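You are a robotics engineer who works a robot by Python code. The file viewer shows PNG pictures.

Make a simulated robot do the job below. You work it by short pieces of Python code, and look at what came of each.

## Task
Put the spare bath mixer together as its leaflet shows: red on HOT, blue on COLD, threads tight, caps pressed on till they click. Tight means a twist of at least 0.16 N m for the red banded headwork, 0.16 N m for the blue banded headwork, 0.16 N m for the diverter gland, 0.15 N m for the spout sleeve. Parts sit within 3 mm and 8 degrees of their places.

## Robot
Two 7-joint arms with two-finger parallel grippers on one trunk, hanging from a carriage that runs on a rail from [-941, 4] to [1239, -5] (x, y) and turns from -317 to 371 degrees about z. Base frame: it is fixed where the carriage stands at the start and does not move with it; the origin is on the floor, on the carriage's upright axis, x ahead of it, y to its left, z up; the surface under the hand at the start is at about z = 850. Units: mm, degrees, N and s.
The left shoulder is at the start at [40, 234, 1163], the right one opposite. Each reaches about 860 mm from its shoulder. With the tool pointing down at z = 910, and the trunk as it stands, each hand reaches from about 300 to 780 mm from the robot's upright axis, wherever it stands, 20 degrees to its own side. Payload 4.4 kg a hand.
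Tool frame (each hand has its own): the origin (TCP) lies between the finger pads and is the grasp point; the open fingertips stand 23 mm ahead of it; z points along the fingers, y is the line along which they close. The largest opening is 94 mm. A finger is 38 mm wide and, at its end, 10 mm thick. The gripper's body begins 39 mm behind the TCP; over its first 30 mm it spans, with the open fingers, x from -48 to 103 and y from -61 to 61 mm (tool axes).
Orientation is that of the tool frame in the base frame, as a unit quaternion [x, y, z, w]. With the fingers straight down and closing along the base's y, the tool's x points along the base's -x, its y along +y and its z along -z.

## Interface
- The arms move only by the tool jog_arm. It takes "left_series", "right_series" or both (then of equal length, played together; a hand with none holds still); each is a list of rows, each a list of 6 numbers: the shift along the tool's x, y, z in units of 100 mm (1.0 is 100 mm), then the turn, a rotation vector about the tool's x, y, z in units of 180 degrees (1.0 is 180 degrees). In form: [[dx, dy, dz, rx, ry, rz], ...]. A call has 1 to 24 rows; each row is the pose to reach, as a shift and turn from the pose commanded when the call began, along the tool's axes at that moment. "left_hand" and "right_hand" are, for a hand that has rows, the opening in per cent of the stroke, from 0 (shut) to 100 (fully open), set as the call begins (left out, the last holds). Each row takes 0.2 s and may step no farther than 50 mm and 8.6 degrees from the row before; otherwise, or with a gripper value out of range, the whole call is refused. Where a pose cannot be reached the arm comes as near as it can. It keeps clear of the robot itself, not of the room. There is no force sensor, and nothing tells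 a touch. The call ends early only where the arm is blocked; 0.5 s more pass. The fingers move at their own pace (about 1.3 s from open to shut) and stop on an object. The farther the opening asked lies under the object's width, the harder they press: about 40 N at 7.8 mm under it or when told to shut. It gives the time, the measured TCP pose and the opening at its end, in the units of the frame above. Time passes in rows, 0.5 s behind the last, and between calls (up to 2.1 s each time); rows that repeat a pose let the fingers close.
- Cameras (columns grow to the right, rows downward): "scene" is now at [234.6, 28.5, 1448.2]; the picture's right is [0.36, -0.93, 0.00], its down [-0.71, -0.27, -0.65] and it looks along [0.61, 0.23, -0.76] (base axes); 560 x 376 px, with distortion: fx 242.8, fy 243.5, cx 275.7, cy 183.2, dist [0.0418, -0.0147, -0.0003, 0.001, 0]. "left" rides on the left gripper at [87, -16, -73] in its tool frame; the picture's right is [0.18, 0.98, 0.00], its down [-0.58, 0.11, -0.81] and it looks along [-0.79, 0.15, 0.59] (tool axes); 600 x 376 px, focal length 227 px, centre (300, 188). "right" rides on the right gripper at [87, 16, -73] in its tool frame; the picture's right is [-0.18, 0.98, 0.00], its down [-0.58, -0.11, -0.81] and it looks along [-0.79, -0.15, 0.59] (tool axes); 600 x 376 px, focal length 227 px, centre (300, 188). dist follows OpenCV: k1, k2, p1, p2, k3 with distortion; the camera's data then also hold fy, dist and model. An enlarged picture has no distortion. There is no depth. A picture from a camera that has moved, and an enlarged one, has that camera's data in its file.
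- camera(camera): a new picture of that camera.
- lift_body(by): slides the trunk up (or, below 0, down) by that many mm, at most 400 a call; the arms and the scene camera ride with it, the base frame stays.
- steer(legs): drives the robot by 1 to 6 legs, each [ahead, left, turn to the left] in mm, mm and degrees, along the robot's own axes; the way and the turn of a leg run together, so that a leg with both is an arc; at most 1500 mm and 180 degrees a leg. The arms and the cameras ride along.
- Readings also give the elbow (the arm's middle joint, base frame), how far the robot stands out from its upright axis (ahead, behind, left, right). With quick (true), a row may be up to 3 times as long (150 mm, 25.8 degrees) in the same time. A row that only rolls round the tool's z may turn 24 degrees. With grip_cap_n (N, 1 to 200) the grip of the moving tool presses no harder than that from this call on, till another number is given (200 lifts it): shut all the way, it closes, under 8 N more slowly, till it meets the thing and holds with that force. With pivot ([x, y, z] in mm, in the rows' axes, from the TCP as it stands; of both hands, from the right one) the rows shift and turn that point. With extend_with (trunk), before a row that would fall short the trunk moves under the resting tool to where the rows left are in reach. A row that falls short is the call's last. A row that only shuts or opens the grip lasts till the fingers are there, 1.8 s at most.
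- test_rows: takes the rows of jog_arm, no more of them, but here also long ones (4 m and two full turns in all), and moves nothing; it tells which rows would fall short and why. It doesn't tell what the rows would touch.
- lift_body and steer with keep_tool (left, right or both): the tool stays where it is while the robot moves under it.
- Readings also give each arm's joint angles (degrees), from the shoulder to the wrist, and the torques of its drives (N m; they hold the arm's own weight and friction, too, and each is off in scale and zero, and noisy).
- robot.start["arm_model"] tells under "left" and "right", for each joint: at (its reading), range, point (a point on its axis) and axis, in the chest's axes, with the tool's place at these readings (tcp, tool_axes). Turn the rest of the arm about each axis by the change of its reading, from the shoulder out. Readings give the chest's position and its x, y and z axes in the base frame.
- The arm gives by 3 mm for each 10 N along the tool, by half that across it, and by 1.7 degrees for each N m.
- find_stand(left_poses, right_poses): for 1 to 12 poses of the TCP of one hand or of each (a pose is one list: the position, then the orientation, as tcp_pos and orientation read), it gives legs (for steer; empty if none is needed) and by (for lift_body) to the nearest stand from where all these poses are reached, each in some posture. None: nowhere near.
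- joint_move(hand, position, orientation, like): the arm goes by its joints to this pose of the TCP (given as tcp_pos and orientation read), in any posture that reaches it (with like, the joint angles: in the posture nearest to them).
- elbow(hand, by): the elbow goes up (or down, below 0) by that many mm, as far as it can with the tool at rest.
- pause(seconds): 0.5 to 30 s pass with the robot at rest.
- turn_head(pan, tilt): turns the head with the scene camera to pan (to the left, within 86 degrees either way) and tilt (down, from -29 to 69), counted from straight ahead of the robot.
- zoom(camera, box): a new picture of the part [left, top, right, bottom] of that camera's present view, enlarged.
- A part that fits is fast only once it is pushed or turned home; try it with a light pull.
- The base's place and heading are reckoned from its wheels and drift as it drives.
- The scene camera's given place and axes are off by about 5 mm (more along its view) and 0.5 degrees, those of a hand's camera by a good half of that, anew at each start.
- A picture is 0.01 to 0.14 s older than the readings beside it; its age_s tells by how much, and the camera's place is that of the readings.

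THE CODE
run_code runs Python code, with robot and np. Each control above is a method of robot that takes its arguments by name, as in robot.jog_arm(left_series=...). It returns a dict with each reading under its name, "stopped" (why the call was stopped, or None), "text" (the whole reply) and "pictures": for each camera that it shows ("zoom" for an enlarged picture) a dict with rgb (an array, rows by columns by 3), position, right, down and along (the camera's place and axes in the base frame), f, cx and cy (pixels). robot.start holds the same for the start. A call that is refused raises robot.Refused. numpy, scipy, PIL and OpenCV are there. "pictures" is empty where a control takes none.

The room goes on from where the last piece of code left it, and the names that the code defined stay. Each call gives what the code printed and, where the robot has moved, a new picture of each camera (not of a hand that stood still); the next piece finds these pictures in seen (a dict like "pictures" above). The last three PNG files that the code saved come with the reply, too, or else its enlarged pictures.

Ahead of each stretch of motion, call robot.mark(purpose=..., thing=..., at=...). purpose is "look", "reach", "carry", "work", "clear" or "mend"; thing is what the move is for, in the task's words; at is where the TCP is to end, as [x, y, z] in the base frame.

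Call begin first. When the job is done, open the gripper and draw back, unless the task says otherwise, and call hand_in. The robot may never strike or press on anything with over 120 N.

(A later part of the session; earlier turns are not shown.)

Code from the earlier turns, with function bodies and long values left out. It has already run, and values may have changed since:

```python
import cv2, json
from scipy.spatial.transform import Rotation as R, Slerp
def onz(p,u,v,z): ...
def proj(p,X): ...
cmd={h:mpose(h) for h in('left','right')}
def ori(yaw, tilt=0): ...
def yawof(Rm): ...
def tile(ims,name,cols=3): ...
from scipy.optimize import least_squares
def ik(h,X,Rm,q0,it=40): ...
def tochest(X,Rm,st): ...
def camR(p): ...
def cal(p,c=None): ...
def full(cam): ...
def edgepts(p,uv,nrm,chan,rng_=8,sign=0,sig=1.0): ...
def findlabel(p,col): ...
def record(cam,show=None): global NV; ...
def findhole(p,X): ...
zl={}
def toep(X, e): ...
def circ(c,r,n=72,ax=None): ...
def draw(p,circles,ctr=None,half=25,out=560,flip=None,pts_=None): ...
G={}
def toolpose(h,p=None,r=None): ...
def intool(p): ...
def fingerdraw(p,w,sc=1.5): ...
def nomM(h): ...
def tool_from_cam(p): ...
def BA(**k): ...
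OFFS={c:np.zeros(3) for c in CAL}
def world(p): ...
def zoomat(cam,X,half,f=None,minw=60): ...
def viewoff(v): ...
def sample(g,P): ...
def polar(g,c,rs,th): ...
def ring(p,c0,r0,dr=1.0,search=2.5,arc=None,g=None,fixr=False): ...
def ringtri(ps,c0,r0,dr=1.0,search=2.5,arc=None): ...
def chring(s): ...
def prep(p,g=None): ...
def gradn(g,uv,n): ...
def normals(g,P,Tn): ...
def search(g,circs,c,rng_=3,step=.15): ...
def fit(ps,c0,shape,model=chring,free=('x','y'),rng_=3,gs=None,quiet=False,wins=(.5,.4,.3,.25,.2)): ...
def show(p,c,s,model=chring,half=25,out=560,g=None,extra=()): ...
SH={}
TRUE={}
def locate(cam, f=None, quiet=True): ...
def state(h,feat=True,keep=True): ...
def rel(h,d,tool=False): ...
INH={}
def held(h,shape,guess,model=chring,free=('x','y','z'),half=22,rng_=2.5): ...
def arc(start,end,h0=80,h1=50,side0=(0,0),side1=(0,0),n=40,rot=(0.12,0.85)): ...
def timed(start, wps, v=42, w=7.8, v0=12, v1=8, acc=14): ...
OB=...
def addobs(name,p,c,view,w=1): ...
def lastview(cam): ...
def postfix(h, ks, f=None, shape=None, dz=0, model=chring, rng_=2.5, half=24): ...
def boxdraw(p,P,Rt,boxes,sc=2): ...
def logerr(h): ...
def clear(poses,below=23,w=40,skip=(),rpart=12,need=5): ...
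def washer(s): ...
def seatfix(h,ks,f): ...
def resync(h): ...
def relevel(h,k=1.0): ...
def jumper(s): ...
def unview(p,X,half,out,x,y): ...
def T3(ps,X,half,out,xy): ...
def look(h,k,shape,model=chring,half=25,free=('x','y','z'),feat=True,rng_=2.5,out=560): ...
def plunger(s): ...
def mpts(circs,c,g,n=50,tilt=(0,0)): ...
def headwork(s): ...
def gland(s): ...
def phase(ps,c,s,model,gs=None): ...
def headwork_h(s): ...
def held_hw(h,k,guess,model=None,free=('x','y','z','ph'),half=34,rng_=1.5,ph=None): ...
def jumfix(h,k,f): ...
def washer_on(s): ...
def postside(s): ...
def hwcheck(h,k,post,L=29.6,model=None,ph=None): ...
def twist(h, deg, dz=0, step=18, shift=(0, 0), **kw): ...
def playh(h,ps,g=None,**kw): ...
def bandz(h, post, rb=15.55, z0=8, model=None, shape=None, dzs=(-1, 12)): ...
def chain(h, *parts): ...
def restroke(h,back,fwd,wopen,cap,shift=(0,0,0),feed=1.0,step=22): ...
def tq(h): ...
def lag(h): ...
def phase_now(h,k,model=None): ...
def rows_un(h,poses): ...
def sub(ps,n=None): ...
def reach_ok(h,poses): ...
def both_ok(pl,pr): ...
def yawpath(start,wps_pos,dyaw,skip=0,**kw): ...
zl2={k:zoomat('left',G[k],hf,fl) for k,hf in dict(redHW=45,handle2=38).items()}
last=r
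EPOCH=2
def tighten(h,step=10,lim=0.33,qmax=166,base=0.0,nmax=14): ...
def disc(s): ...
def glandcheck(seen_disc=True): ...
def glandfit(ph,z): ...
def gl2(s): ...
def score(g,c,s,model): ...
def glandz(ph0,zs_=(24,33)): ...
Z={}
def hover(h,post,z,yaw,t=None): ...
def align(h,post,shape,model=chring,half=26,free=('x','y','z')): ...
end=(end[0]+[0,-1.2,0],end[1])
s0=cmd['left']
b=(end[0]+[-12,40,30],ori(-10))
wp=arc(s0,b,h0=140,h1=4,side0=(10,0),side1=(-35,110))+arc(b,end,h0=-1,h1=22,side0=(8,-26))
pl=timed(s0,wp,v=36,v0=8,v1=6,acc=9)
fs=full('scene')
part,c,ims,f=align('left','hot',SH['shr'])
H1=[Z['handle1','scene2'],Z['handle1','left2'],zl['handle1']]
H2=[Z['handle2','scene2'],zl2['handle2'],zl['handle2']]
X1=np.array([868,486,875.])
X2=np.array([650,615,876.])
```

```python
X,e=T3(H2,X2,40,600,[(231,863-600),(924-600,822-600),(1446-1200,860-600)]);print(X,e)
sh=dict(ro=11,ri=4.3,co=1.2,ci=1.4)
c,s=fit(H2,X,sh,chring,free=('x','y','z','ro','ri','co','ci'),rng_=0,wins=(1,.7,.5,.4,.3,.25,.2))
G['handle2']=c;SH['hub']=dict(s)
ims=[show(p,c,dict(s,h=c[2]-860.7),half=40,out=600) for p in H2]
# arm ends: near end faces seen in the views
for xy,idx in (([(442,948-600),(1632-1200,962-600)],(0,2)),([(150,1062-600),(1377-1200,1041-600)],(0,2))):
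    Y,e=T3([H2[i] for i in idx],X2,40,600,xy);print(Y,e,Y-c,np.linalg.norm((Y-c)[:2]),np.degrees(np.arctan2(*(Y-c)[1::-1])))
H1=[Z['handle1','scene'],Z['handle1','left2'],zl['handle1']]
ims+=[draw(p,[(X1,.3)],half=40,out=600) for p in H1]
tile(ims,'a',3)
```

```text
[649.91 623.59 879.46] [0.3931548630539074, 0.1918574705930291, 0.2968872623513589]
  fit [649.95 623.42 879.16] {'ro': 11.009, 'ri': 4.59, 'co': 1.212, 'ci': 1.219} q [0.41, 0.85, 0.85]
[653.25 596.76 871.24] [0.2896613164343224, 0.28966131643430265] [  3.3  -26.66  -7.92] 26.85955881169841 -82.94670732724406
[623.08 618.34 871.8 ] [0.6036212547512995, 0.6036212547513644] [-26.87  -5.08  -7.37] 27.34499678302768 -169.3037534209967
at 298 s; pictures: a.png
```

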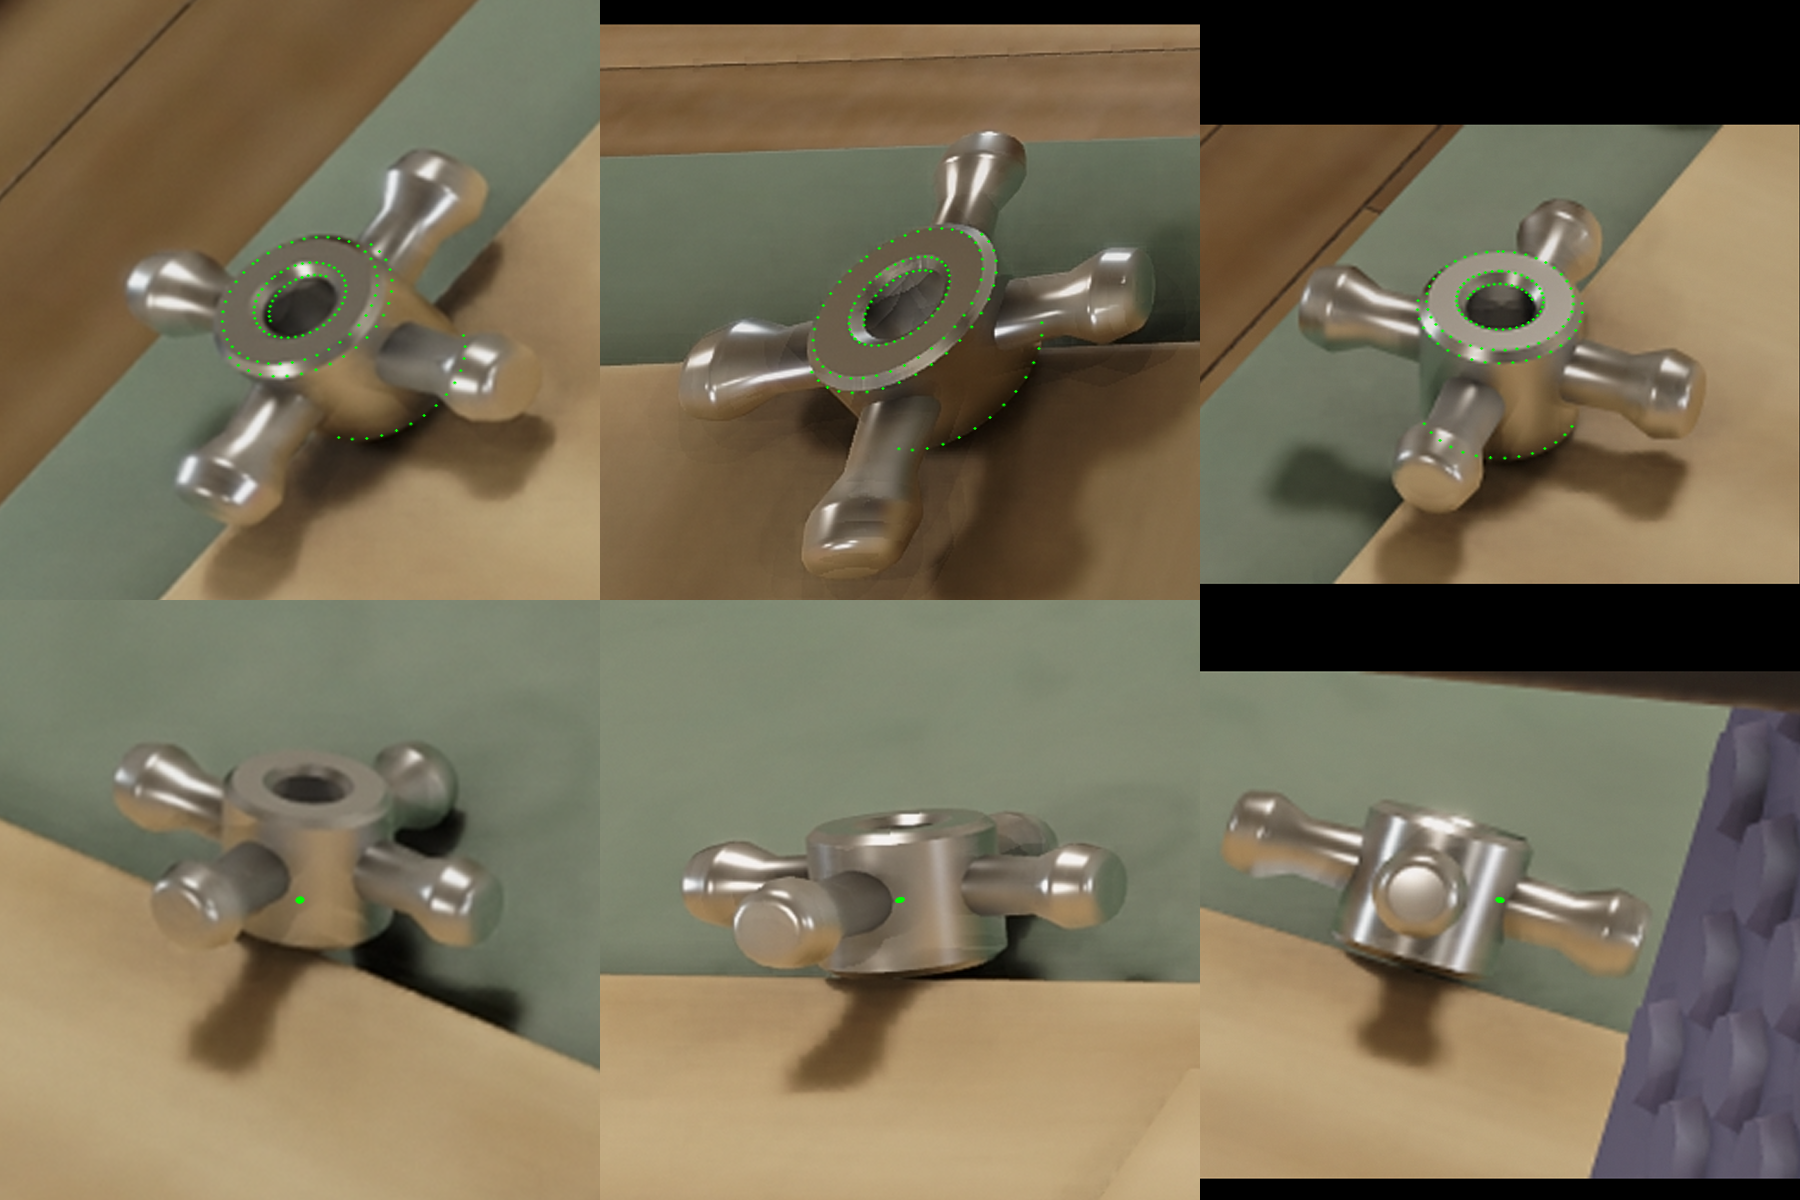

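```python
HS=dict(ro=11.,ri=4.55,co=1.2,ci=1.2,h=18.,za=7.5,rn=3.8,t1=18.,rb=5.5,t2=22.5,rc=5.0,t3=26.,re=3.6,t4=27.)
def hcomps(s):
    hub=[(-s['h'],s['ro']-s['co']),(-s['h']+s['co'],s['ro']),(-s['co'],s['ro']),(0,s['ro']-s['co'])]
    arm=[(10.3,s['rn']),(s['t1'],s['rn']),(s['t2'],s['rb']),(s['t3'],s['rc']),(s['t4'],s['re'])]
    C=[(np.zeros(3),np.array([0,0,1.]),hub)]
    for a in([1,0,0],[0,1,0],[-1,0,0],[0,-1,0]): C.append((np.array([0,0,-s['za']]),np.array(a,float),arm))
    return C
def hinside(P,s,m=.25):
    ins=np.zeros(len(P),bool)
    for o,a,pr in hcomps(s):
        t=(P-o)@a;r=np.linalg.norm(P-o-np.outer(t,a),axis=1);T,Rr=np.array(pr).T
        ins|=(t>T[0]+m)&(t<T[-1]-m)&(r<np.interp(t,T,Rr)-m)
    return ins
def hsamples(s,cam):
    # (component, profile index, fraction, angle) of visible edges; cam in the handle's frame
    out=[]
    for ci,(o,a,pr) in enumerate(hcomps(s)):
        u=np.cross(a,[.3,.5,.8]);u/=np.linalg.norm(u);v=np.cross(a,u)
        for j in range(len(pr)-1):
            (t0,r0),(t1,r1)=pr[j],pr[j+1];L=np.hypot(t1-t0,r1-r0);nr,na=(t1-t0)/L,-(r1-r0)/L
            d=cam-(o+a*(t0+t1)/2);d/=np.linalg.norm(d);dr=np.hypot(d@u,d@v);k=-na*(d@a)/(nr*dr+1e-9)
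            if abs(k)<1:
                for sg in(-1,1):
                    th=np.arctan2(d@v,d@u)+sg*np.arccos(k)
                    n=max(1,int(L/.8))
                    for f in (np.arange(n)+.5)/n: out.append((ci,j,f,th,0))
        for j in ([0,2,3] if ci==0 else [2,3,4]):
            for th in np.linspace(0,2*np.pi,70 if ci==0 else 28,endpoint=False):
                jj=min(j,len(pr)-2);sil=True
                if ci>0 and j<4:   # only where it is an outline
                    e=u*np.cos(th)+v*np.sin(th);d=cam-(o+a*pr[j][0]);ns=[e*(pr[q+1][0]-pr[q][0])-a*(pr[q+1][1]-pr[q][1]) for q in(j-1,j)];sil=(ns[0]@d)*(ns[1]@d)<0
                if sil: out.append((ci,jj,float(j-jj),th,1))
    out+=[(-1,0,0,th,1) for th in np.linspace(0,2*np.pi,50,endpoint=False)]
    S=np.array(out);P,Tn=hpoints(s,S);vis=np.ones(len(P),bool)
    for t in np.arange(.6,56,.7):
        d=cam-P;d/=np.linalg.norm(d,axis=1)[:,None];vis&=~hinside(P+d*t,s,.15)
    return S[vis]
def hpoints(s,S):
    P=np.zeros((len(S),3));Tn=P.copy()
    for ci,(o,a,pr) in [(-1,(np.zeros(3),np.array([0,0,1.]),[(0,s['ri']+s['ci'])]*2))]+list(enumerate(hcomps(s))):
        m=S[:,0]==ci;pr=np.array(pr,float);j=S[m,1].astype(int);f=S[m,2:3];th=S[m,3:4]
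        u=np.cross(a,[.3,.5,.8]);u/=np.linalg.norm(u);v=np.cross(a,u);e=u*np.cos(th)+v*np.sin(th)
        q=pr[j]*(1-f)+pr[j+1]*f;P[m]=o+a*q[:,:1]+e*q[:,1:];dq=pr[j+1]-pr[j]
        T_=np.where(S[m,4:5]>0,-u*np.sin(th)+v*np.cos(th),a*dq[:,:1]+e*dq[:,1:]);Tn[m]=T_/np.linalg.norm(T_,axis=1)[:,None]
    return P,Tn
def hfit(ps,c,Rh,s=None,sfree=(),wins=(1.5,1,.7,.5,.4,.3,.25),prior=(.3,.3,.3,.1,.1,.1),mask=None):
    s=dict(s or HS);gs=[prep(p) for p in ps];c=np.array(c,float);c0,R0_=c.copy(),Rh
    for w in wins:
        E=[]
        for g in gs:
            S=hsamples(s,Rh.inv().apply(g['position']-c))
            if mask: S=S[mask(S,hpoints(s,S)[0])]
            P,Tn=hpoints(s,S);P=Rh.apply(P)+c;uv,n=normals(g,P,Rh.apply(Tn));k=g['f']/((c-g['position'])@g['along'])
            t=np.linspace(-1,1,41)*max(w*k,1.6);Gm=gradn(g,uv[:,None]+t[None,:,None]*n[:,None],n[:,None]);i=Gm.argmax(1)
            ok=(i>0)&(i<40)&(Gm.max(1)>1.5);E.append((S,uv+t[i][:,None]*n,n,ok*np.tanh(Gm.max(1)/5),k))
        x0=np.r_[np.zeros(6),[s[f] for f in sfree]]
        def res(x):
            q=dict(s);q.update(zip(sfree,x[6:]));Rq=R.from_rotvec(np.radians(x[3:6]))*Rh
            return np.concatenate([((proj(g,Rq.apply(hpoints(q,S)[0])+c+x[:3])-e)*n).sum(1)*wt/(0.4+0.03*k) for g,(S,e,n,wt,k) in zip(gs,E)]+[np.r_[c+x[:3]-c0,np.degrees((Rq*R0_.inv()).as_rotvec())]*prior,(x[6:]-x0[6:])*.5])
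        o=least_squares(res,x0,loss='soft_l1');c=c+o.x[:3];Rh=R.from_rotvec(np.radians(o.x[3:6]))*Rh;s.update(zip(sfree,map(float,o.x[6:])))
    ax=Rh.apply([0,0,1]);print('top',c,'axis',ax.round(3),'tilt %.1f'%np.degrees(np.arccos(ax[2])),'arm x',Rh.apply([1,0,0]).round(3),'arm y',Rh.apply([0,1,0]).round(3),{f:round(s[f],2) for f in sfree})
    return c,Rh,s
def hshow(p,c,Rh,s=None,half=38,out=600):
    s=s or HS;g=world(p);X=c+Rh.apply([0,0,-7]);u,v=proj(g,X);d=(X-g['position'])@g['along'];sc=out/(2*half*g['f']/d)*(1 if p['cam']=='scene' else -1)
    M=np.array([[sc,0,out/2-sc*(u-.5)-.5],[0,sc,out/2-sc*(v-.5)-.5]]);im=cv2.warpAffine(p['rgb'],M,(out,out),flags=cv2.INTER_CUBIC)
    for q in proj(g,Rh.apply(hpoints(s,hsamples(s,Rh.inv().apply(g['position']-c)))[0])+c):
        x,y=(q-[u,v])*sc+out/2-.5;cv2.circle(im,(int(round(x*16)),int(round(y*16))),14,(0,255,0),-1,cv2.LINE_AA,4)
    return im
c2,Rh2,s=hfit(H2,G['handle2'],R.from_euler('z',9,degrees=True),sfree=('h','za','rn','t1','rb','t2','rc','t3','re','t4'))
HS=s
Xa,e=T3(H1,X1,40,600,[(308,783-600),(903-600,820-600),(1450-1200,819-600)]);print(Xa,e)
Xb,e=T3(H1,X1,40,600,[(181,905-600),(768-600,928-600),(1410-1200,895-600)]);print(Xb,e)
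c1,Rh1,_=hfit(H1,Xa,R.from_euler('y',33,degrees=True)*R.from_euler('z',5,degrees=True))
tile([hshow(p,c2,Rh2) for p in H2]+[hshow(p,c1,Rh1) for p in H1],'a',3)
```

```text
top [649.9  623.38 879.18] axis [-0. -0.  1.] tilt 0.1 arm x [0.99 0.16 0.  ] arm y [-0.16  0.99  0.  ] {'h': 20.07, 'za': 9.01, 'rn': 4.2, 't1': 18.24, 'rb': 6.1, 't2': 22.95, 'rc': 5.55, 't3': 25.93, 're': 5.06, 't4': 27.06}
[885.78 496.65 874.12] [0.5043334550207323, 0.5693177254048536, 0.09031102856158554]
[858.27 496.43 878.45] [0.6307059069269293, 0.1484504431563445, 0.4916380911742764]
top [885.24 496.24 874.46] axis [ 0.47 -0.    0.88] tilt 28.0 arm x [ 0.88  0.06 -0.47] arm y [-0.05  1.    0.03] {}
at 298 s; pictures: a.png
```

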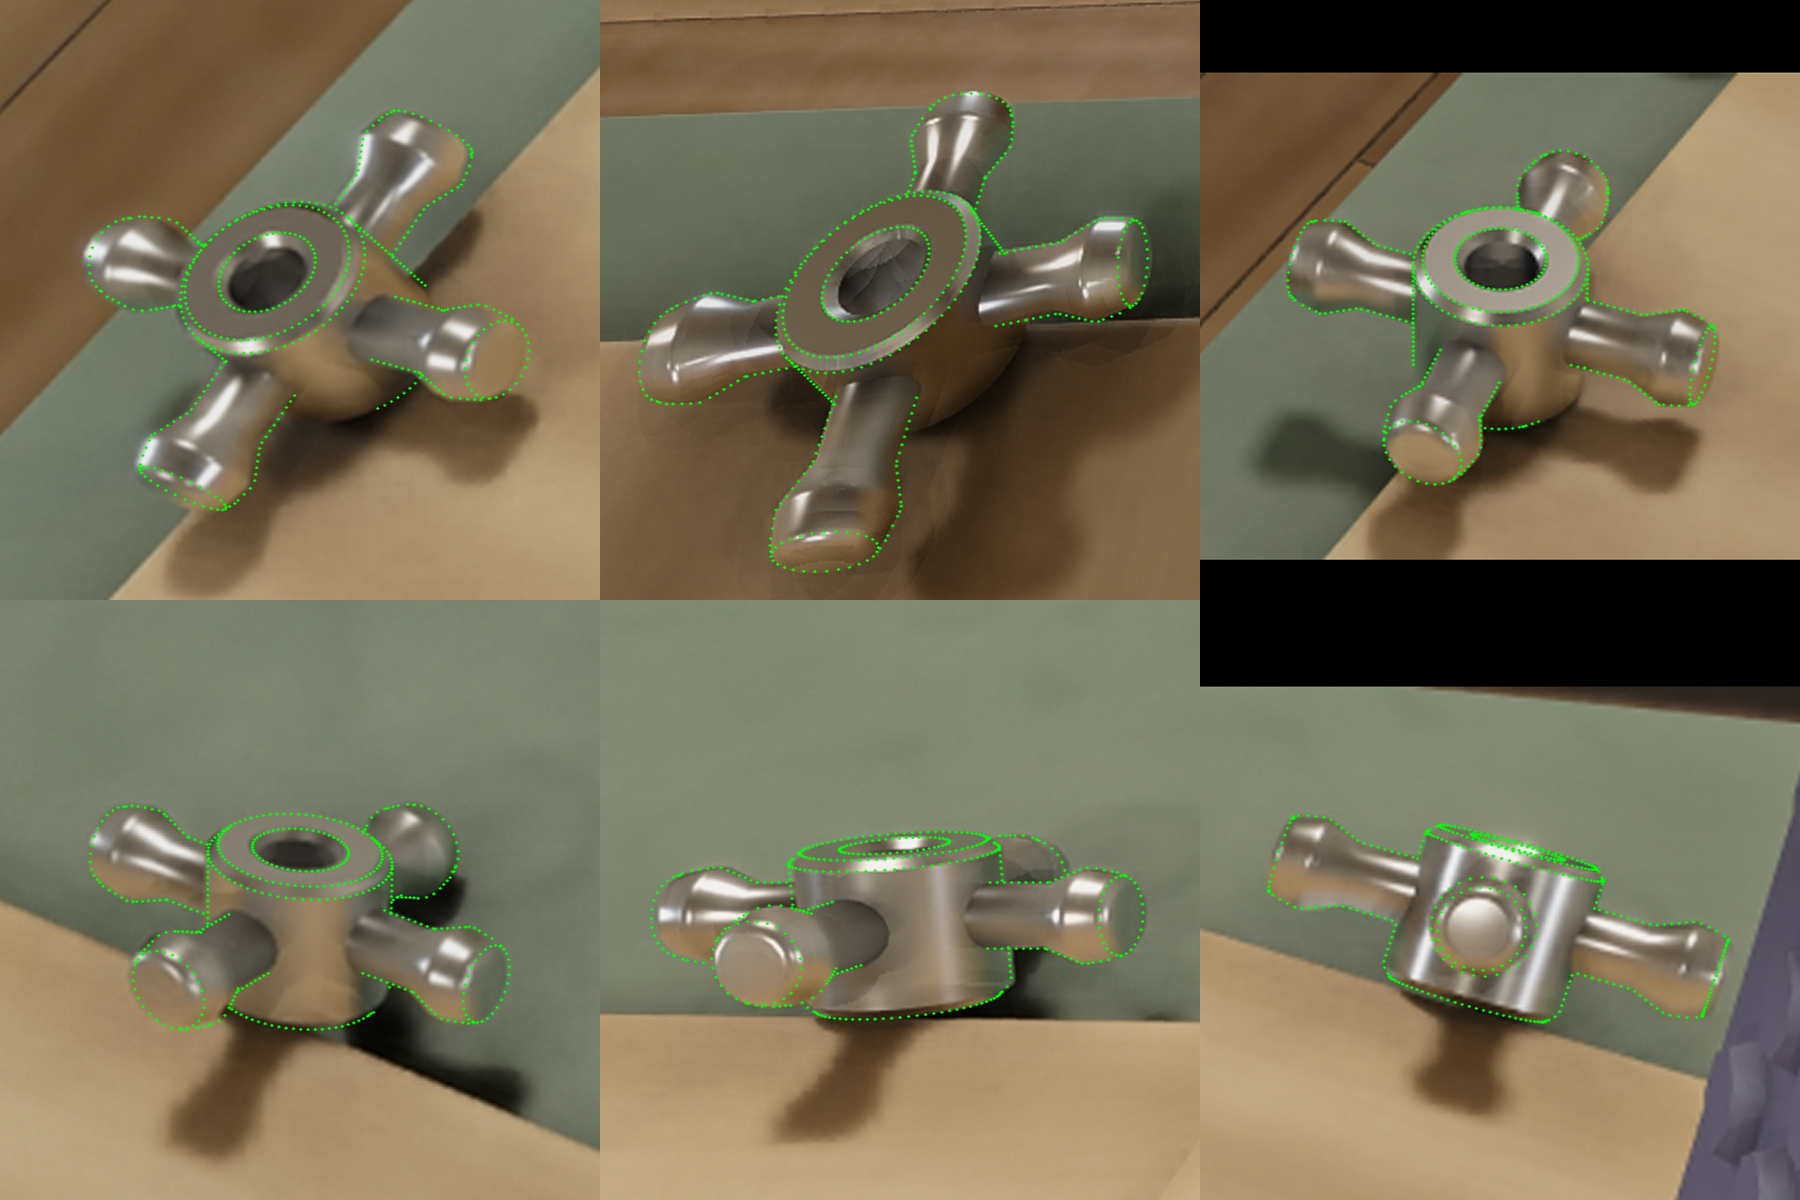

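```python
OB['hot']=[*G['hot'][:2],21,981];OB['hsp'][3]=1011;OB['csp'][3]=1011
HP={'handle2':(c2,Rh2),'handle1':(c1,Rh1)};G['handle2']=c2;G['handle1']=c1
OB['handle2']=[*c2[:2],28,880];OB['handle1']=[881,496,28,885]
yaw2=np.degrees(np.arctan2(*Rh2.apply([1,0,0])[1::-1]))-90;print(yaw2)
s0=cmd['left'];tgt=np.r_[c2[:2],886+24]
wp=[(s0[0]+[0,0,z],s0[1]) for z in (5,15,25,40)]+arc((s0[0]+[0,0,40],s0[1]),(tgt,ori(yaw2)),h0=55,h1=130,side0=(0,20),side1=(8,-30),rot=(.15,.8))
pl=[s0]*2+timed(s0,wp,v=42,v0=10,v1=6,acc=10)
clear(pl[5:],w=68,skip=('handle2',),need=4);assert reach_ok('left',pl);print([np.round(np.r_[p,yawof(q)]) for p,q in pl])
robot.mark(purpose='reach',thing='cross handle',at=[float(x) for x in tgt])
playh('left',pl,g=68)
def hlook(h,c,Rh,feat=True,**kw):
    f=state(h,feat);p=zoomat(h,c+Rh.apply([0,0,-8]),38,f)
    c,Rh,_=hfit([p],c,Rh,**kw);P,Rt=TRUE[h];t=Rt.inv().apply(c+Rh.apply([0,0,-HS['za']])-P);print('arm cross in tool',t,'axis in tool',Rt.inv().apply(Rh.apply([0,0,1])).round(3))
    return c,Rh,t,hshow(p,c,Rh),p
c,Rh,t,im,p=hlook('left',c2,Rh2,wins=(3,2,1.5,1,.7,.5,.4,.3,.25),prior=(.1,.1,8,8,8,.1));tile([im],'a',1)
```

```text
-80.53693218024519
clearance (13.1, 'hsp', 'fing', 0.0) of 15
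[array([689., 242., 985., -10.]), array([689., 242., 985., -10.]), array([689., 242., 995., -10.]), array([ 689.,  242., 1014.,  -10.]), array([ 688.,  254., 1037.,  -10.]), array([ 685.,  290., 1047.,  -12.]), array([ 682.,  325., 1049.,  -19.]), array([ 679.,  353., 1048.,  -27.]), array([ 677.,  378., 1045.,  -34.]), array([ 675.,  403., 1042.,  -42.]), array([ 672.,  428., 1037.,  -49.]), array([ 670.,  453., 1031.,  -56.]), array([ 667.,  479., 1023.,  -64.]), array([ 664.,  509., 1012.,  -71.]), array([660., 544., 996., -78.]), array([657., 578., 974., -81.]), array([653., 603., 950., -81.]), array([651., 616., 930., -81.]), array([650., 622., 916., -81.]), array([650., 623., 910., -81.])]
left t 303.3 pos [647.9 622.2 907.8] yaw -80.2 dev [-2.   -1.18 -2.2 ] [-0.1   0.24  0.35] grip 67.6 q [79.6, 90.7, -108.9, 93.9, 88.1, -60.9, -77.1] tq [5.71, 3.25, 8.4, 0.36, -0.12, 0.02, 0.06]
left true [648.58 622.63 907.4 ] true-cmd [-1.32 -0.75 -2.6 ] rot [-0.05  0.15  0.18] | cam [-0.64 -0.33 -3.01] tcp [-2.   -1.18 -2.2 ] feat 0
top [649.72 623.85 878.81] axis [-0. -0.  1.] tilt 0.2 arm x [0.99 0.17 0.  ] arm y [-0.17  0.99  0.  ] {}
arm cross in tool [ 1.07  1.43 37.59] axis in tool [-0.01 -0.   -1.  ]
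at 303 s; pictures: scene, left, a.png
```

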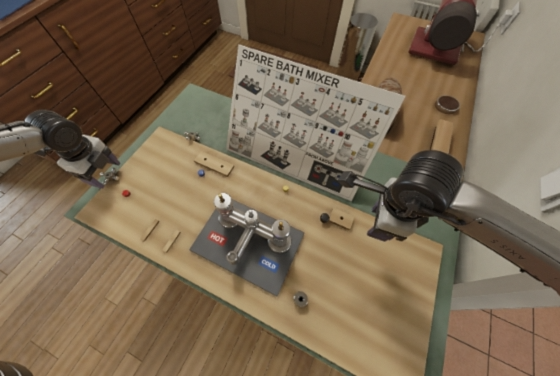

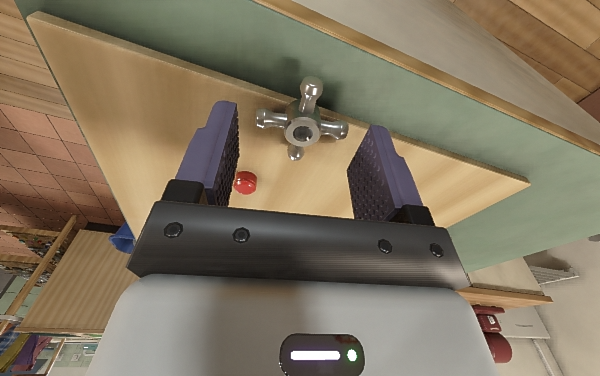

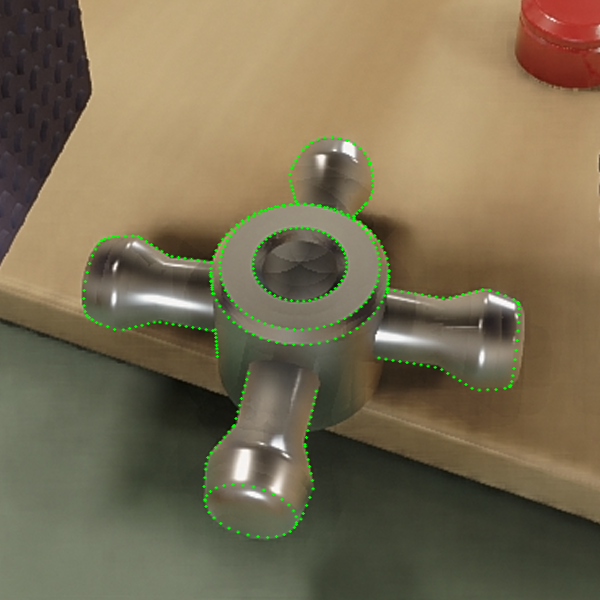

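```python
Z['redcap','left']=zoomat('left',G['redcap'],20)
robot.mark(purpose='reach',thing='cross handle',at=[650,624,886])
playh('left',[rel('left',[.4,.6,8],True),rel('left',[.5,.8,16],True),rel('left',[.5,.8,21.5],True)])
c,Rh,t,im,p=hlook('left',c,Rh,prior=(.1,.1,8,8,8,.1));tile([im],'a',1)
```

```text
left t 304.3 pos [650.  625.3 887.4] yaw -80.2 dev [-0.61  1.3  -1.1 ] [-0.09  0.07  0.35] grip 67.6 q [77.2, 88.7, -110.2, 91.6, 88.8, -57.2, -77.5] tq [5.85, 4.51, 7.88, -0.28, -0.02, 0.14, -0.05]
left true [650.13 625.47 886.97] true-cmd [-0.49  1.46 -1.53] rot [-0.06  0.08  0.18] | cam [-0.36  1.63 -1.95] tcp [-0.61  1.3  -1.1 ] feat 0
top [650.31 625.66 880.24] axis [ 0.   -0.01  1.  ] tilt 0.3 arm x [ 0.99  0.17 -0.  ] arm y [-0.17  0.99  0.01] {}
arm cross in tool [ 0.23  0.23 15.75] axis in tool [-0.01 -0.   -1.  ]
at 304 s; pictures: scene, left, a.png
```

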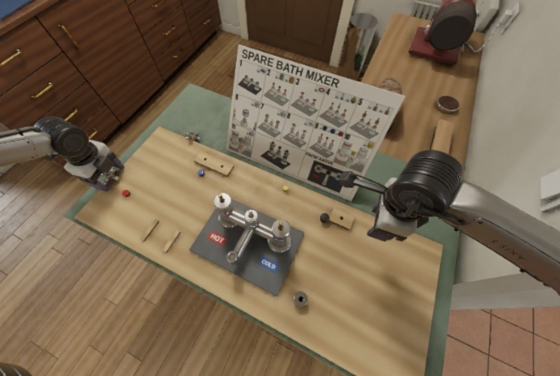

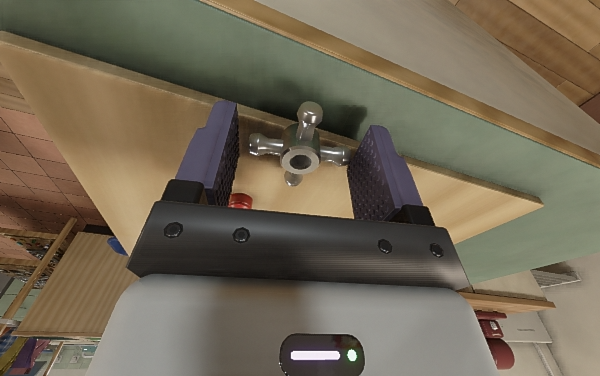

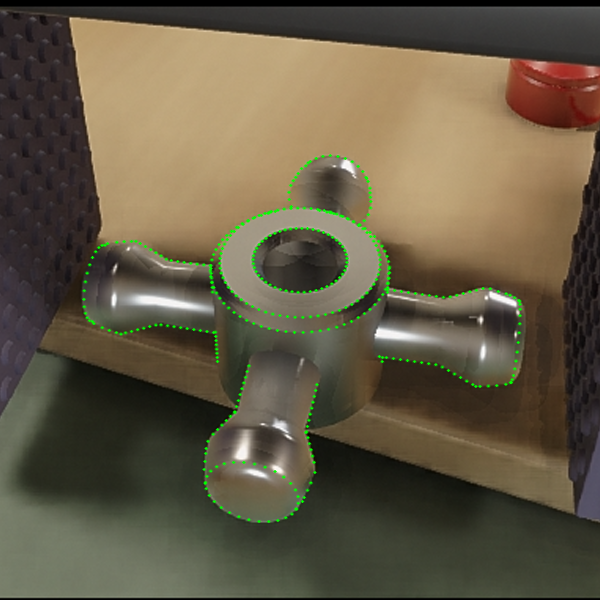

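```python
robot.mark(purpose='reach',thing='cross handle',at=[650,624,886])
playh('left',[cmd['left']],g=0,grip_cap_n=7,quiet=True);print(last['left_grip_width'])
playh('left',[cmd['left']],g=0,grip_cap_n=22,quiet=True);print(last['left_grip_width'])
def hheld(h,t,Rl,prior=(.1,.1,.1,.1,.1,.1),wins=(1.5,1,.7,.5,.4,.3,.25),mask=None):
    # t: top centre in the tool frame; Rl: handle's rotation in the tool frame
    f=full(h);P,Rt=tool_from_cam(f);o=OFFS[h];OFFS[h]=np.zeros(3);c=P+Rt.apply(t);Rh=Rt*Rl;p=zoomat(h,c+Rh.apply([0,0,-8]),38,f);OFFS[h]=o
    c,Rh,_=hfit([p],c,Rh,prior=prior,wins=wins,mask=mask);t=Rt.inv().apply(c-P);Rl=Rt.inv()*Rh
    print('top in tool',t,'cross',t+Rl.apply([0,0,-HS['za']]),'axis',Rl.apply([0,0,1]).round(3),'arms',Rl.apply([1,0,0]).round(3),Rl.apply([0,1,0]).round(3));return t,Rl,hshow(p,c,Rh)
P,Rt=TRUE['left'];tH,RlH,im=hheld('left',Rt.inv().apply(c-P),Rt.inv()*Rh);tile([im],'a',1)
```

```text
55.6
55.1
top [649.92 625.83 879.89] axis [ 0. -0.  1.] tilt 0.2 arm x [0.99 0.17 0.  ] arm y [-0.17  0.99  0.  ] {}
top in tool [ 0.1  -0.11  6.53] cross [ 0.14 -0.09 15.54] axis [-0.01 -0.   -1.  ] arms [-0.  1. -0.] [ 1.    0.   -0.01]
at 307 s; pictures: scene, left, a.png
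```

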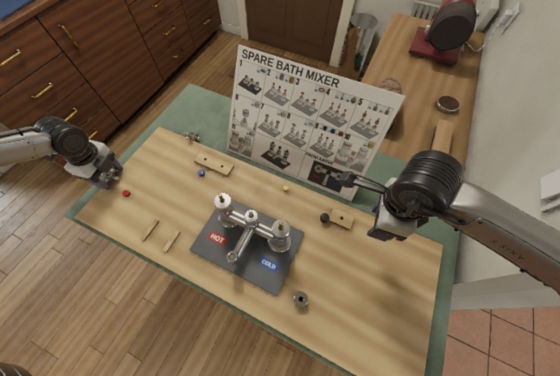

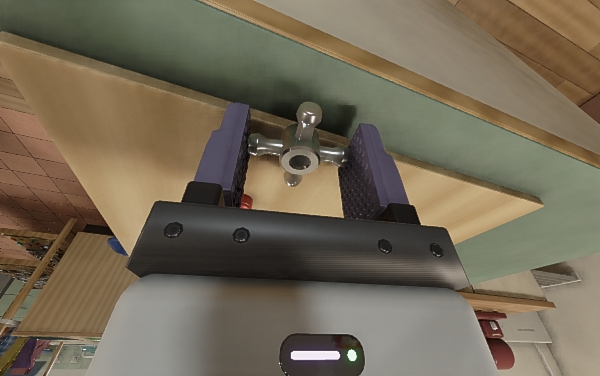

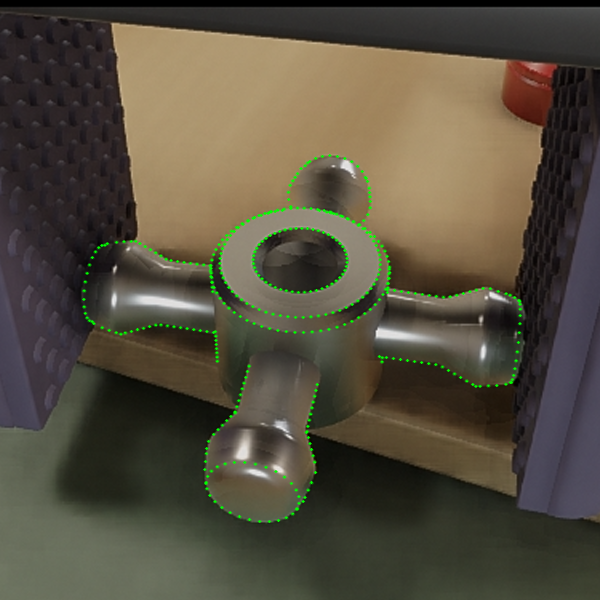

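```python
del OB['handle2'];INH['left']=tH
end=hover('left','cold',1050,-90.3,tH);end=(end[0]+[0,-1.,0],end[1])
s0=cmd['left'];b=(np.array([688,270,1062.]),ori(-90.3))
wp=arc(s0,b,h0=150,h1=-3,side0=(0,0),side1=(-8,170))+arc(b,end,h0=3,h1=24,side0=(3,-110),side1=(0,6))
pl=timed(s0,wp,v=34,v0=6,v1=6,acc=8)
clear(pl,below=27,w=55,rpart=28);assert reach_ok('left',pl);print([np.round(p) for p,q in pl])
robot.mark(purpose='carry',thing='cross handle',at=[float(x) for x in end[0]])
playh('left',pl)
def halign(h,post,tH,RlH,ztip=1010.3):
    f=state(h);tH,RlH,im0=hheld(h,tH,RlH);INH[h]=tH
    X=G[post];p=zoomat(h,X+[0,0,20],44,f);c,s=fit([p],X,dict(g=9.56),postside,rng_=2.5)
    P,Rt=TRUE[h];Rh=Rt*RlH;bot=P+Rt.apply(tH)+Rh.apply([0,0,-HS['h']]);ax=Rh.apply([0,0,1]);a=Rh.apply([1,0,0])
    print('hub bottom',bot,'axis',ax.round(3),'arm yaw %.1f'%((np.degrees(np.arctan2(a[1],a[0]))+45)%90-45),'bottom-post(seen)',(bot-c)[:2],'(map)',(bot-X)[:2])
    return tH,RlH,bot,c,[im0,show(p,c,s,postside,half=48,out=600)]
tH,RlH,bot,c,ims=halign('left','cold',tH,RlH);tile(ims,'a',2)
```

```text
clearance (12.0, 'csp', 'part', 22.0) of 23
[array([651., 624., 894.]), array([651., 623., 908.]), array([651., 619., 928.]), array([653., 609., 955.]), array([656., 590., 981.]), array([ 659.,  566., 1003.]), array([ 663.,  538., 1019.]), array([ 667.,  508., 1031.]), array([ 670.,  477., 1041.]), array([ 674.,  446., 1048.]), array([ 677.,  414., 1053.]), array([ 680.,  381., 1056.]), array([ 683.,  349., 1059.]), array([ 685.,  317., 1061.]), array([ 687.,  284., 1062.]), array([ 688.,  252., 1063.]), array([ 689.,  219., 1064.]), array([ 690.,  187., 1065.]), array([ 690.,  154., 1066.]), array([ 689.,  125., 1065.]), array([ 689.,  105., 1062.]), array([ 689.,   93., 1055.]), array([ 689.,   91.,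 1050.])]
left t 311.5 pos [ 688.4   93.1 1048.2] yaw -89.8 dev [-0.52  2.15 -1.8 ] [-0.08 -0.24  0.46] grip 55.1 q [88.4, 33.8, -94.7, 126.5, 85.5, -86.3, 2.5] tq [15.99, -0.71, 8.6, 0.85, -0.01, 0.04, -0.11]
left true [ 688.7    93.13 1048.19] true-cmd [-0.22  2.17 -1.81] rot [ 0.05 -0.18  0.29] | cam [ 0.08  2.2  -1.82] tcp [-0.52  2.15 -1.8 ] feat 0
top [ 689.01   92.7  1041.11] axis [-0.01 -0.    1.  ] tilt 0.4 arm x [ 1.   -0.    0.01] arm y [0. 1. 0.] {}
top in tool [-0.46 -0.02  7.07] cross [-0.45  0.01 16.08] axis [-0. -0. -1.] arms [-0.  1. -0.] [ 1.  0. -0.]
  fit [689.43  93.1  942.09] {} q [0.81]
hub bottom [ 688.84   92.72 1021.04] axis [-0.01 -0.    1.  ] arm yaw -0.0 bottom-post(seen) [-0.59 -0.38] (map) [0.02 0.66]
at 312 s; pictures: scene, left, a.png
```

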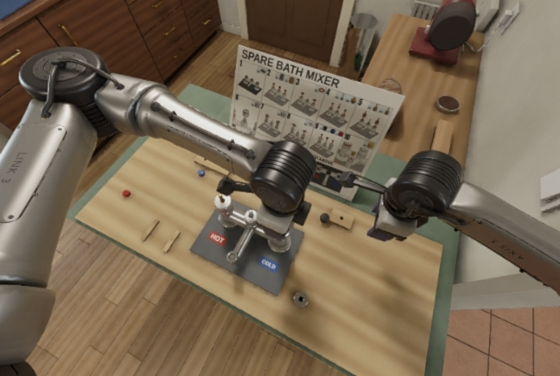

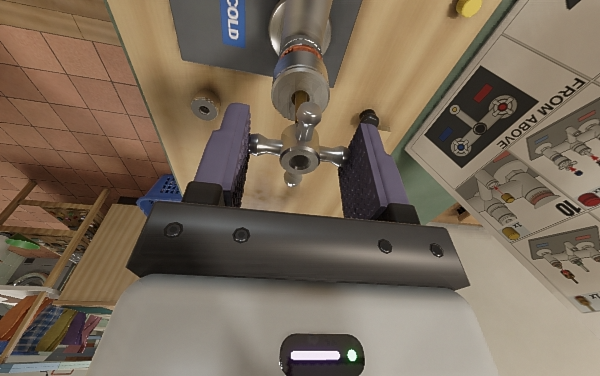

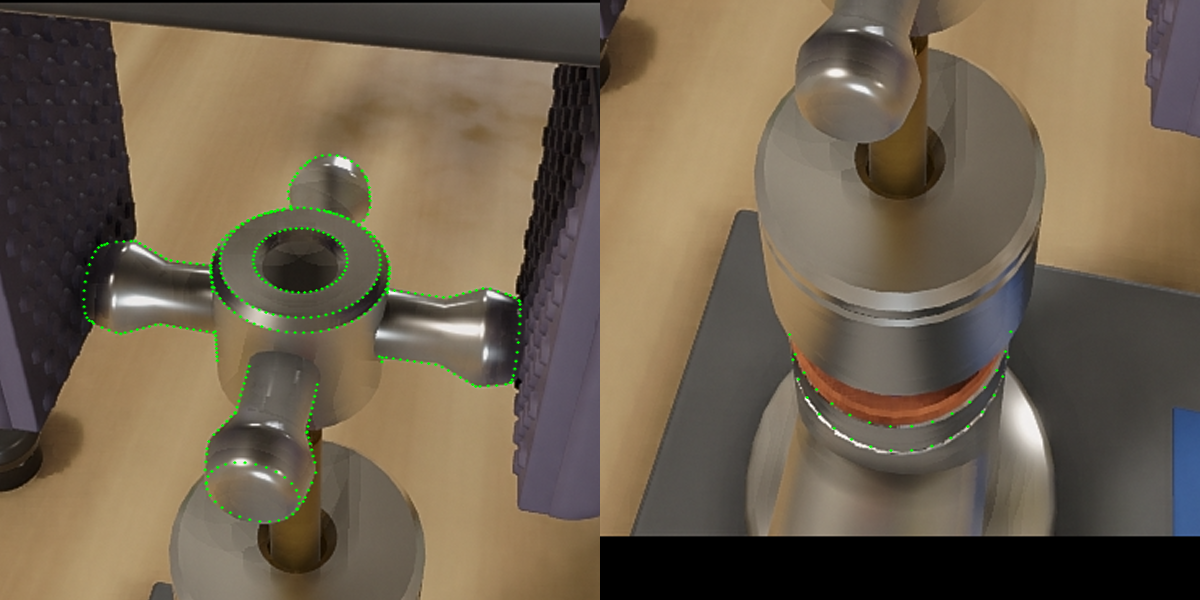

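```python
fl=full('left')
for k,hf in(('sleeve',28),('black',30),('yellow',20)): Z[k,'left4']=zoomat('left',G[k],hf,fl)
robot.mark(purpose='carry',thing='cross handle',at=[689,92,1029])
playh('left',[rel('left',[.3,.2,-4]),rel('left',[.3,.3,-8]),rel('left',[.3,.3,-11]),rel('left',[.3,.3,-14]),rel('left',[.3,.3,-18])])
tH,RlH,bot,c,ims=halign('left','cold',tH,RlH);tile(ims,'a',2)
```

```text
left t 313.1 pos [ 689.5   92.4 1030.4] yaw -90.0 dev [ 0.28  1.15 -1.6 ] [-0.08 -0.24  0.3 ] grip 55.1 q [86.6, 33.6, -95.9, 126.0, 82.9, -85.3, 2.4] tq [16.14, -0.64, 8.61, 1.06, 0.07, -0.02, -0.06]
left true [ 689.47   92.44 1030.52] true-cmd [ 0.25  1.18 -1.48] rot [ 0.07 -0.18  0.25] | cam [ 0.22  1.22 -1.35] tcp [ 0.28  1.15 -1.6 ] feat 0
top [ 689.44   92.07 1023.63] axis [-0.01 -0.01  1.  ] tilt 0.4 arm x [ 1.   -0.    0.01] arm y [0.   1.   0.01] {}
top in tool [-0.41 -0.03  7.01] cross [-0.38 -0.01 16.02] axis [-0. -0. -1.] arms [-0.  1. -0.] [ 1.  0. -0.]
  fit [689.57  92.7  942.09] {} q [0.81]
hub bottom [ 689.58   92.13 1003.44] axis [-0.01 -0.01  1.  ] arm yaw -0.2 bottom-post(seen) [ 0.01 -0.57] (map) [0.76 0.08]
at 313 s; pictures: scene, left, a.png
```

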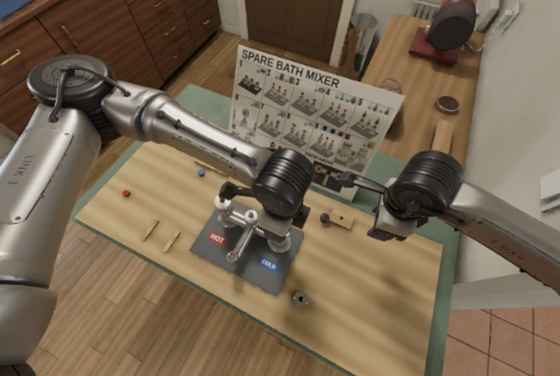

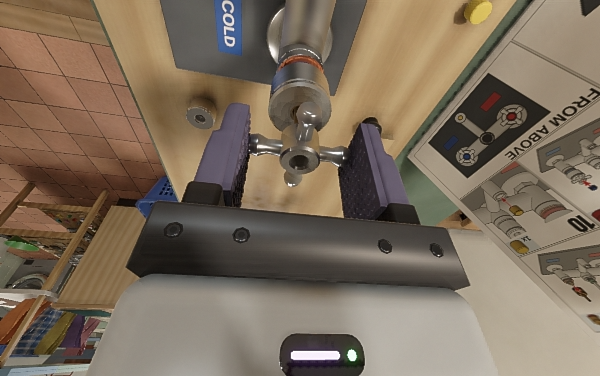

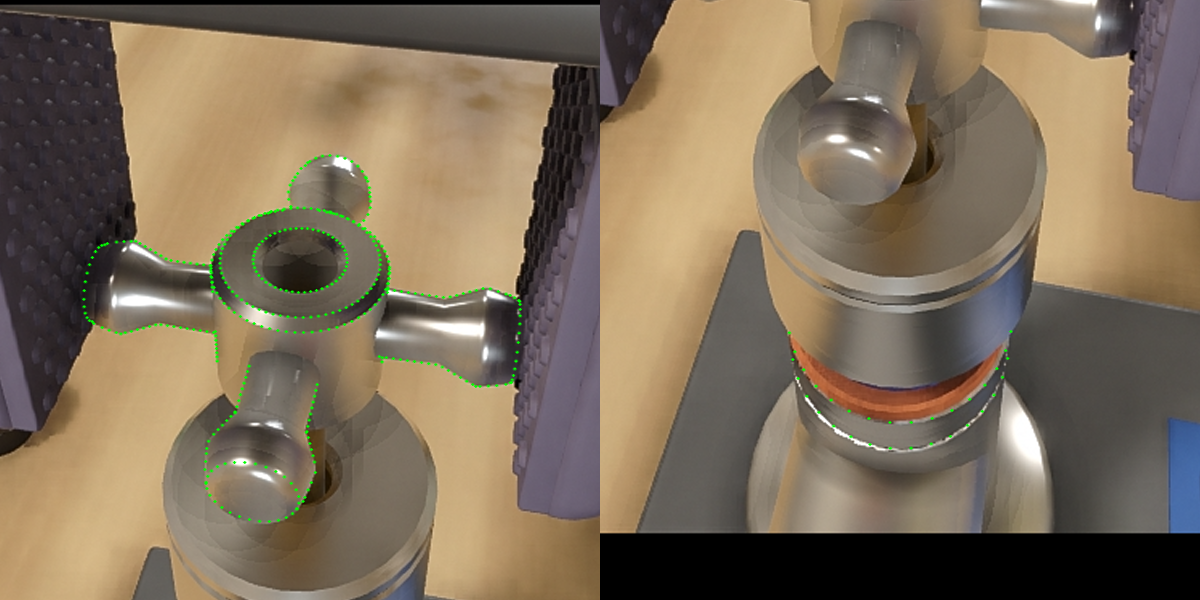

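```python
robot.mark(purpose='carry',thing='cross handle',at=[689,92,1006])
playh('left',[rel('left',[0,.1,-5]),rel('left',[0,.2,-12]),rel('left',[0,.2,-18]),rel('left',[0,.2,-22.5]),rel('left',[0,.2,-25.2])])
tH,RlH,bot,c,ims=halign('left','cold',tH,RlH);tile(ims,'a',2)
```

```text
left t 314.2 pos [ 689.3   92.3 1007.6] yaw -90.0 dev [0.08 0.85 0.8 ] [-0.16 -0.16  0.3 ] grip 55.1 q [84.2, 33.5, -97.5, 125.1, 79.8, -84.0, 2.0] tq [12.96, -1.06, 6.08, 0.14, -0.44, 0.1, 0.04]
left true [ 689.14   92.57 1008.39] true-cmd [-0.09  1.11  1.59] rot [-0.08 -0.11  0.18] | cam [-0.66  2.32  1.25] tcp [0.08 0.85 0.8 ] feat 4
top [ 688.59   93.14 1000.85] axis [-0.01 -0.    1.  ] tilt 0.4 arm x [ 1.   -0.    0.01] arm y [0. 1. 0.] {}
top in tool [-0.62  0.01  7.2 ] cross [-0.57  0.03 16.21] axis [-0.01 -0.   -1.  ] arms [-0.  1. -0.] [ 1.    0.   -0.01]
  fit [688.7   91.94 942.09] {} q [0.79]
hub bottom [689.26  92.02 981.12] axis [-0.01 -0.    1.  ] arm yaw -0.2 bottom-post(seen) [0.56 0.08] (map) [ 0.44 -0.03]
at 314 s; pictures: scene, left, a.png
```

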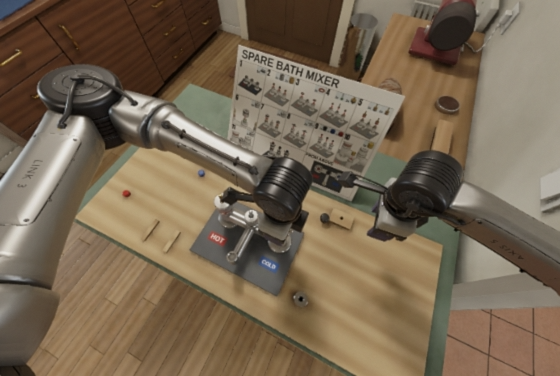

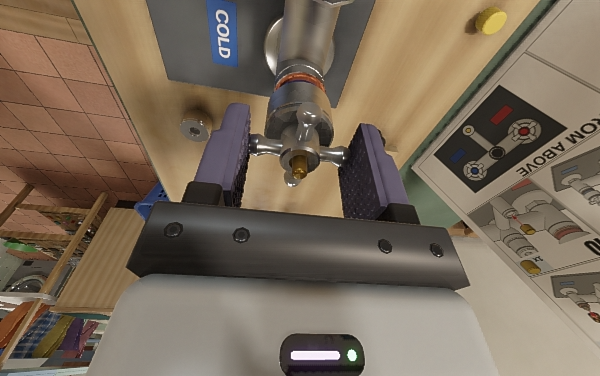

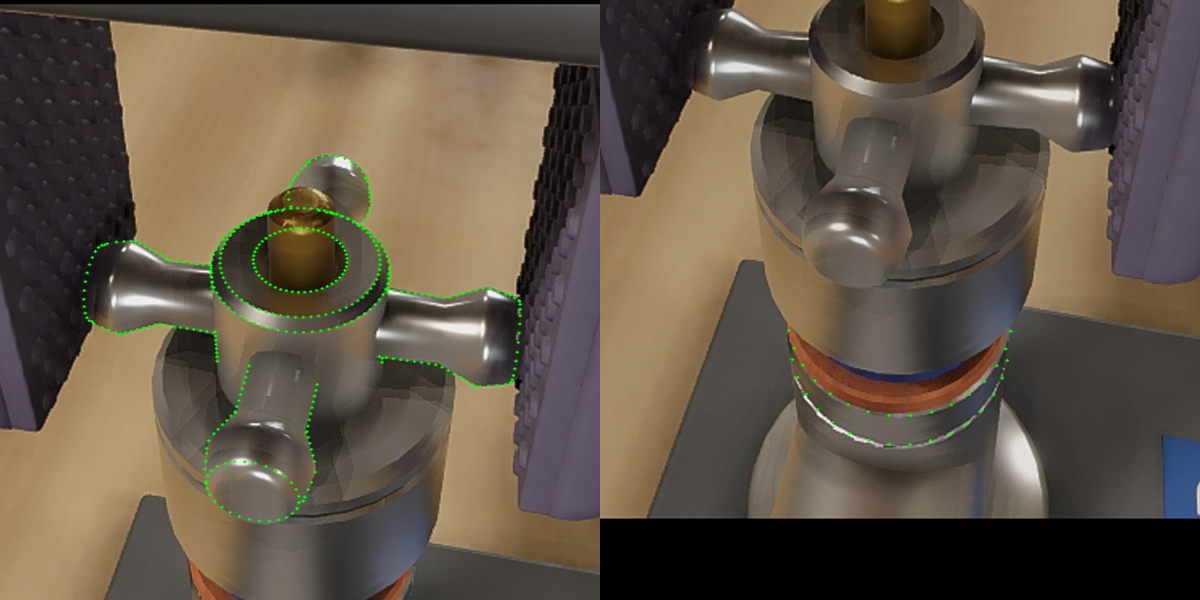

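```python
c1,Rh1=HP['handle1'];cross=c1+Rh1.apply([0,0,-9.]);print(cross)
for p,pts in((Z['handle1','left2'],[(620-600,975-600),(1180-600,982-600)]),(Z['handle1','scene'],[(20,828-600),(580,1062-600)]),(zl['handle1'],[(1215-1200,912-600),(1610-1200,1027-600)])):
    for xy in pts:
        o,d=unview(p,X1,40,600,*xy);print(o+d*(860.7-o[2])/d[2])
def grasp1(al,t=(0,0,15.5)):
    y=Rh1.apply([0,1,0]);z=-Rh1.apply([0,0,1]);Rt=R.from_matrix(np.c_[np.cross(y,z),y,z]);Rt=R.from_rotvec(-y*np.radians(28-al))*Rt
    return (cross-Rt.apply(t),Rt)
for al in(28,22,18,14,8,0):
    p,Rt=grasp1(al);h=p-Rt.apply([0,0,30])
    r=robot.find_stand(left_poses=[[*map(float,q),*map(float,Rt.as_quat())] for q in(p,h)]);print(al,p,Rt.apply([0,0,1]).round(2),r['text'][:200])
```

```text
[881.02 496.26 866.51]
[868.37 530.48 860.7 ]
[868.11 453.51 860.7 ]
[869.44 538.09 860.7 ]
[869.13 446.85 860.7 ]
[867.46 521.31 860.7 ]
[867.91 468.27 860.7 ]
28 [888.29 496.23 880.2 ] [-0.47  0.   -0.88] legs: [[150.0, -1.8, 0.0]]
by: -100.0
22 [886.82 496.14 880.89] [-0.37  0.01 -0.93] legs: [[161.7, -2.0, 0.0]]
by: 0.0
18 [885.81 496.08 881.26] [-0.31  0.01 -0.95] legs: [[150.0, -1.8, 0.0]]
by: 0.0
14 [884.77 496.02 881.55] [-0.24  0.02 -0.97] legs: [[150.0, -1.8, 0.0]]
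by: 0.0
8 [883.18 495.94 881.86] [-0.14  0.02 -0.99] legs: [[86.7, -1.1, 0.0]]
by: -100.0
0 [881.02 495.83 882.01] [ 0.    0.03 -1.  ] legs: [[86.7, -1.1, 0.0]]
by: 0.0
at 314 s; pictures: scene
```

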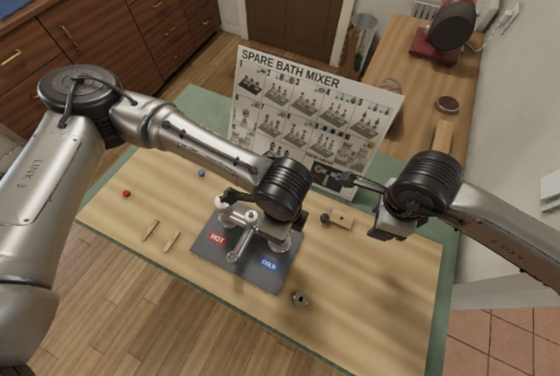

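```python
am=robot.start['arm_model']['left'];print(am.keys() if isinstance(am,dict) else type(am));print(am)
# where the trunk's axis fell in the hand camera's picture at the left handle
Rt=ori(-80.2);Pc=np.array([648.6,622.6,907.4])+Rt.apply([87,-16,-73])
for z in(850,900,950,1000,1050):
    for x in(307,400):
        d=Rt.inv().apply(np.array([x,0,z])-Pc);w=d@[-.79,.15,.59];print(x,z,round(300+227*(d@[.18,.98,0])/w),round(188+227*(d@[-.58,.11,-.81])/w),end=' | ')
fs=full('scene');print()
for uv in((226,149),(357,196)): print(onz(world(dict(fs,off=0,ep=EPOCH)),*uv,852))
print({k:v for k,v in last.items() if k in('stands out','robot x, y, heading','chest position','left_elbow','right_elbow')})
```

```text
dict_keys(['at', 'range', 'point', 'axis', 'slides', 'tcp', 'tool_axes'])
{'at': [-16.81, 124.78, 27.92, 114.53, 123.19, -82.85, 36.12], 'range': [[-66.0, 170.0], [-23.0, 147.0], [-147.0, 147.0], [2.0, 144.0], [-164.0, 164.0], [-115.0, 115.0], [-172.0, 172.0]], 'point': [[40.0, 161.4, 0.0], [40.0, 234.3, 0.0], [58.5, 326.6, 61.4], [131.7, 533.6, 208.0], [232.4, 492.7, 212.1], [410.0, 363.4, 184.6], [410.0, 363.4, 129.6]], 'axis': [[0.0, -1.0, 0.0], [0.9573, 0.0, -0.2893], [-0.165, -0.8213, -0.5461], [0.2383, 0.504, -0.8301], [-0.8022, 0.584, 0.1243], [-0.5886, -0.8084, -0.0004], [-0.0004, -0.0002, 1.0]], 'slides': [False, False, False, False, False, False, False], 'tcp': [410.0, 363.4, 22.6], 'tool_axes': [[-1.0, -0.0011, -0.0004], [-0.0011, 1.0, 0.0002], [0.0004, 0.0002, -1.0]]}
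307 850 67 284 | 400 850 115 287 | 307 900 53 308 | 400 900 104 311 | 307 950 37 336 | 400 950 92 337 | 307 1000 20 367 | 400 1000 79 367 | 307 1050 -1 403 | 400 1050 63 400 | 
[892.3  379.53 852.  ]
[912.81 -54.9  852.  ]
{'left_elbow': [668.7, 415.8, 1205.9], 'right_elbow': [678.7, -408.0, 1180.4], 'robot x, y, heading': [307.4, -2.7, 0.5], 'stands out': [525.0, 94.0, 483.0, 471.0], 'chest position': [307.2, -1.6, 1246.0]}
at 314 s; pictures: none, as the robot has not moved
```

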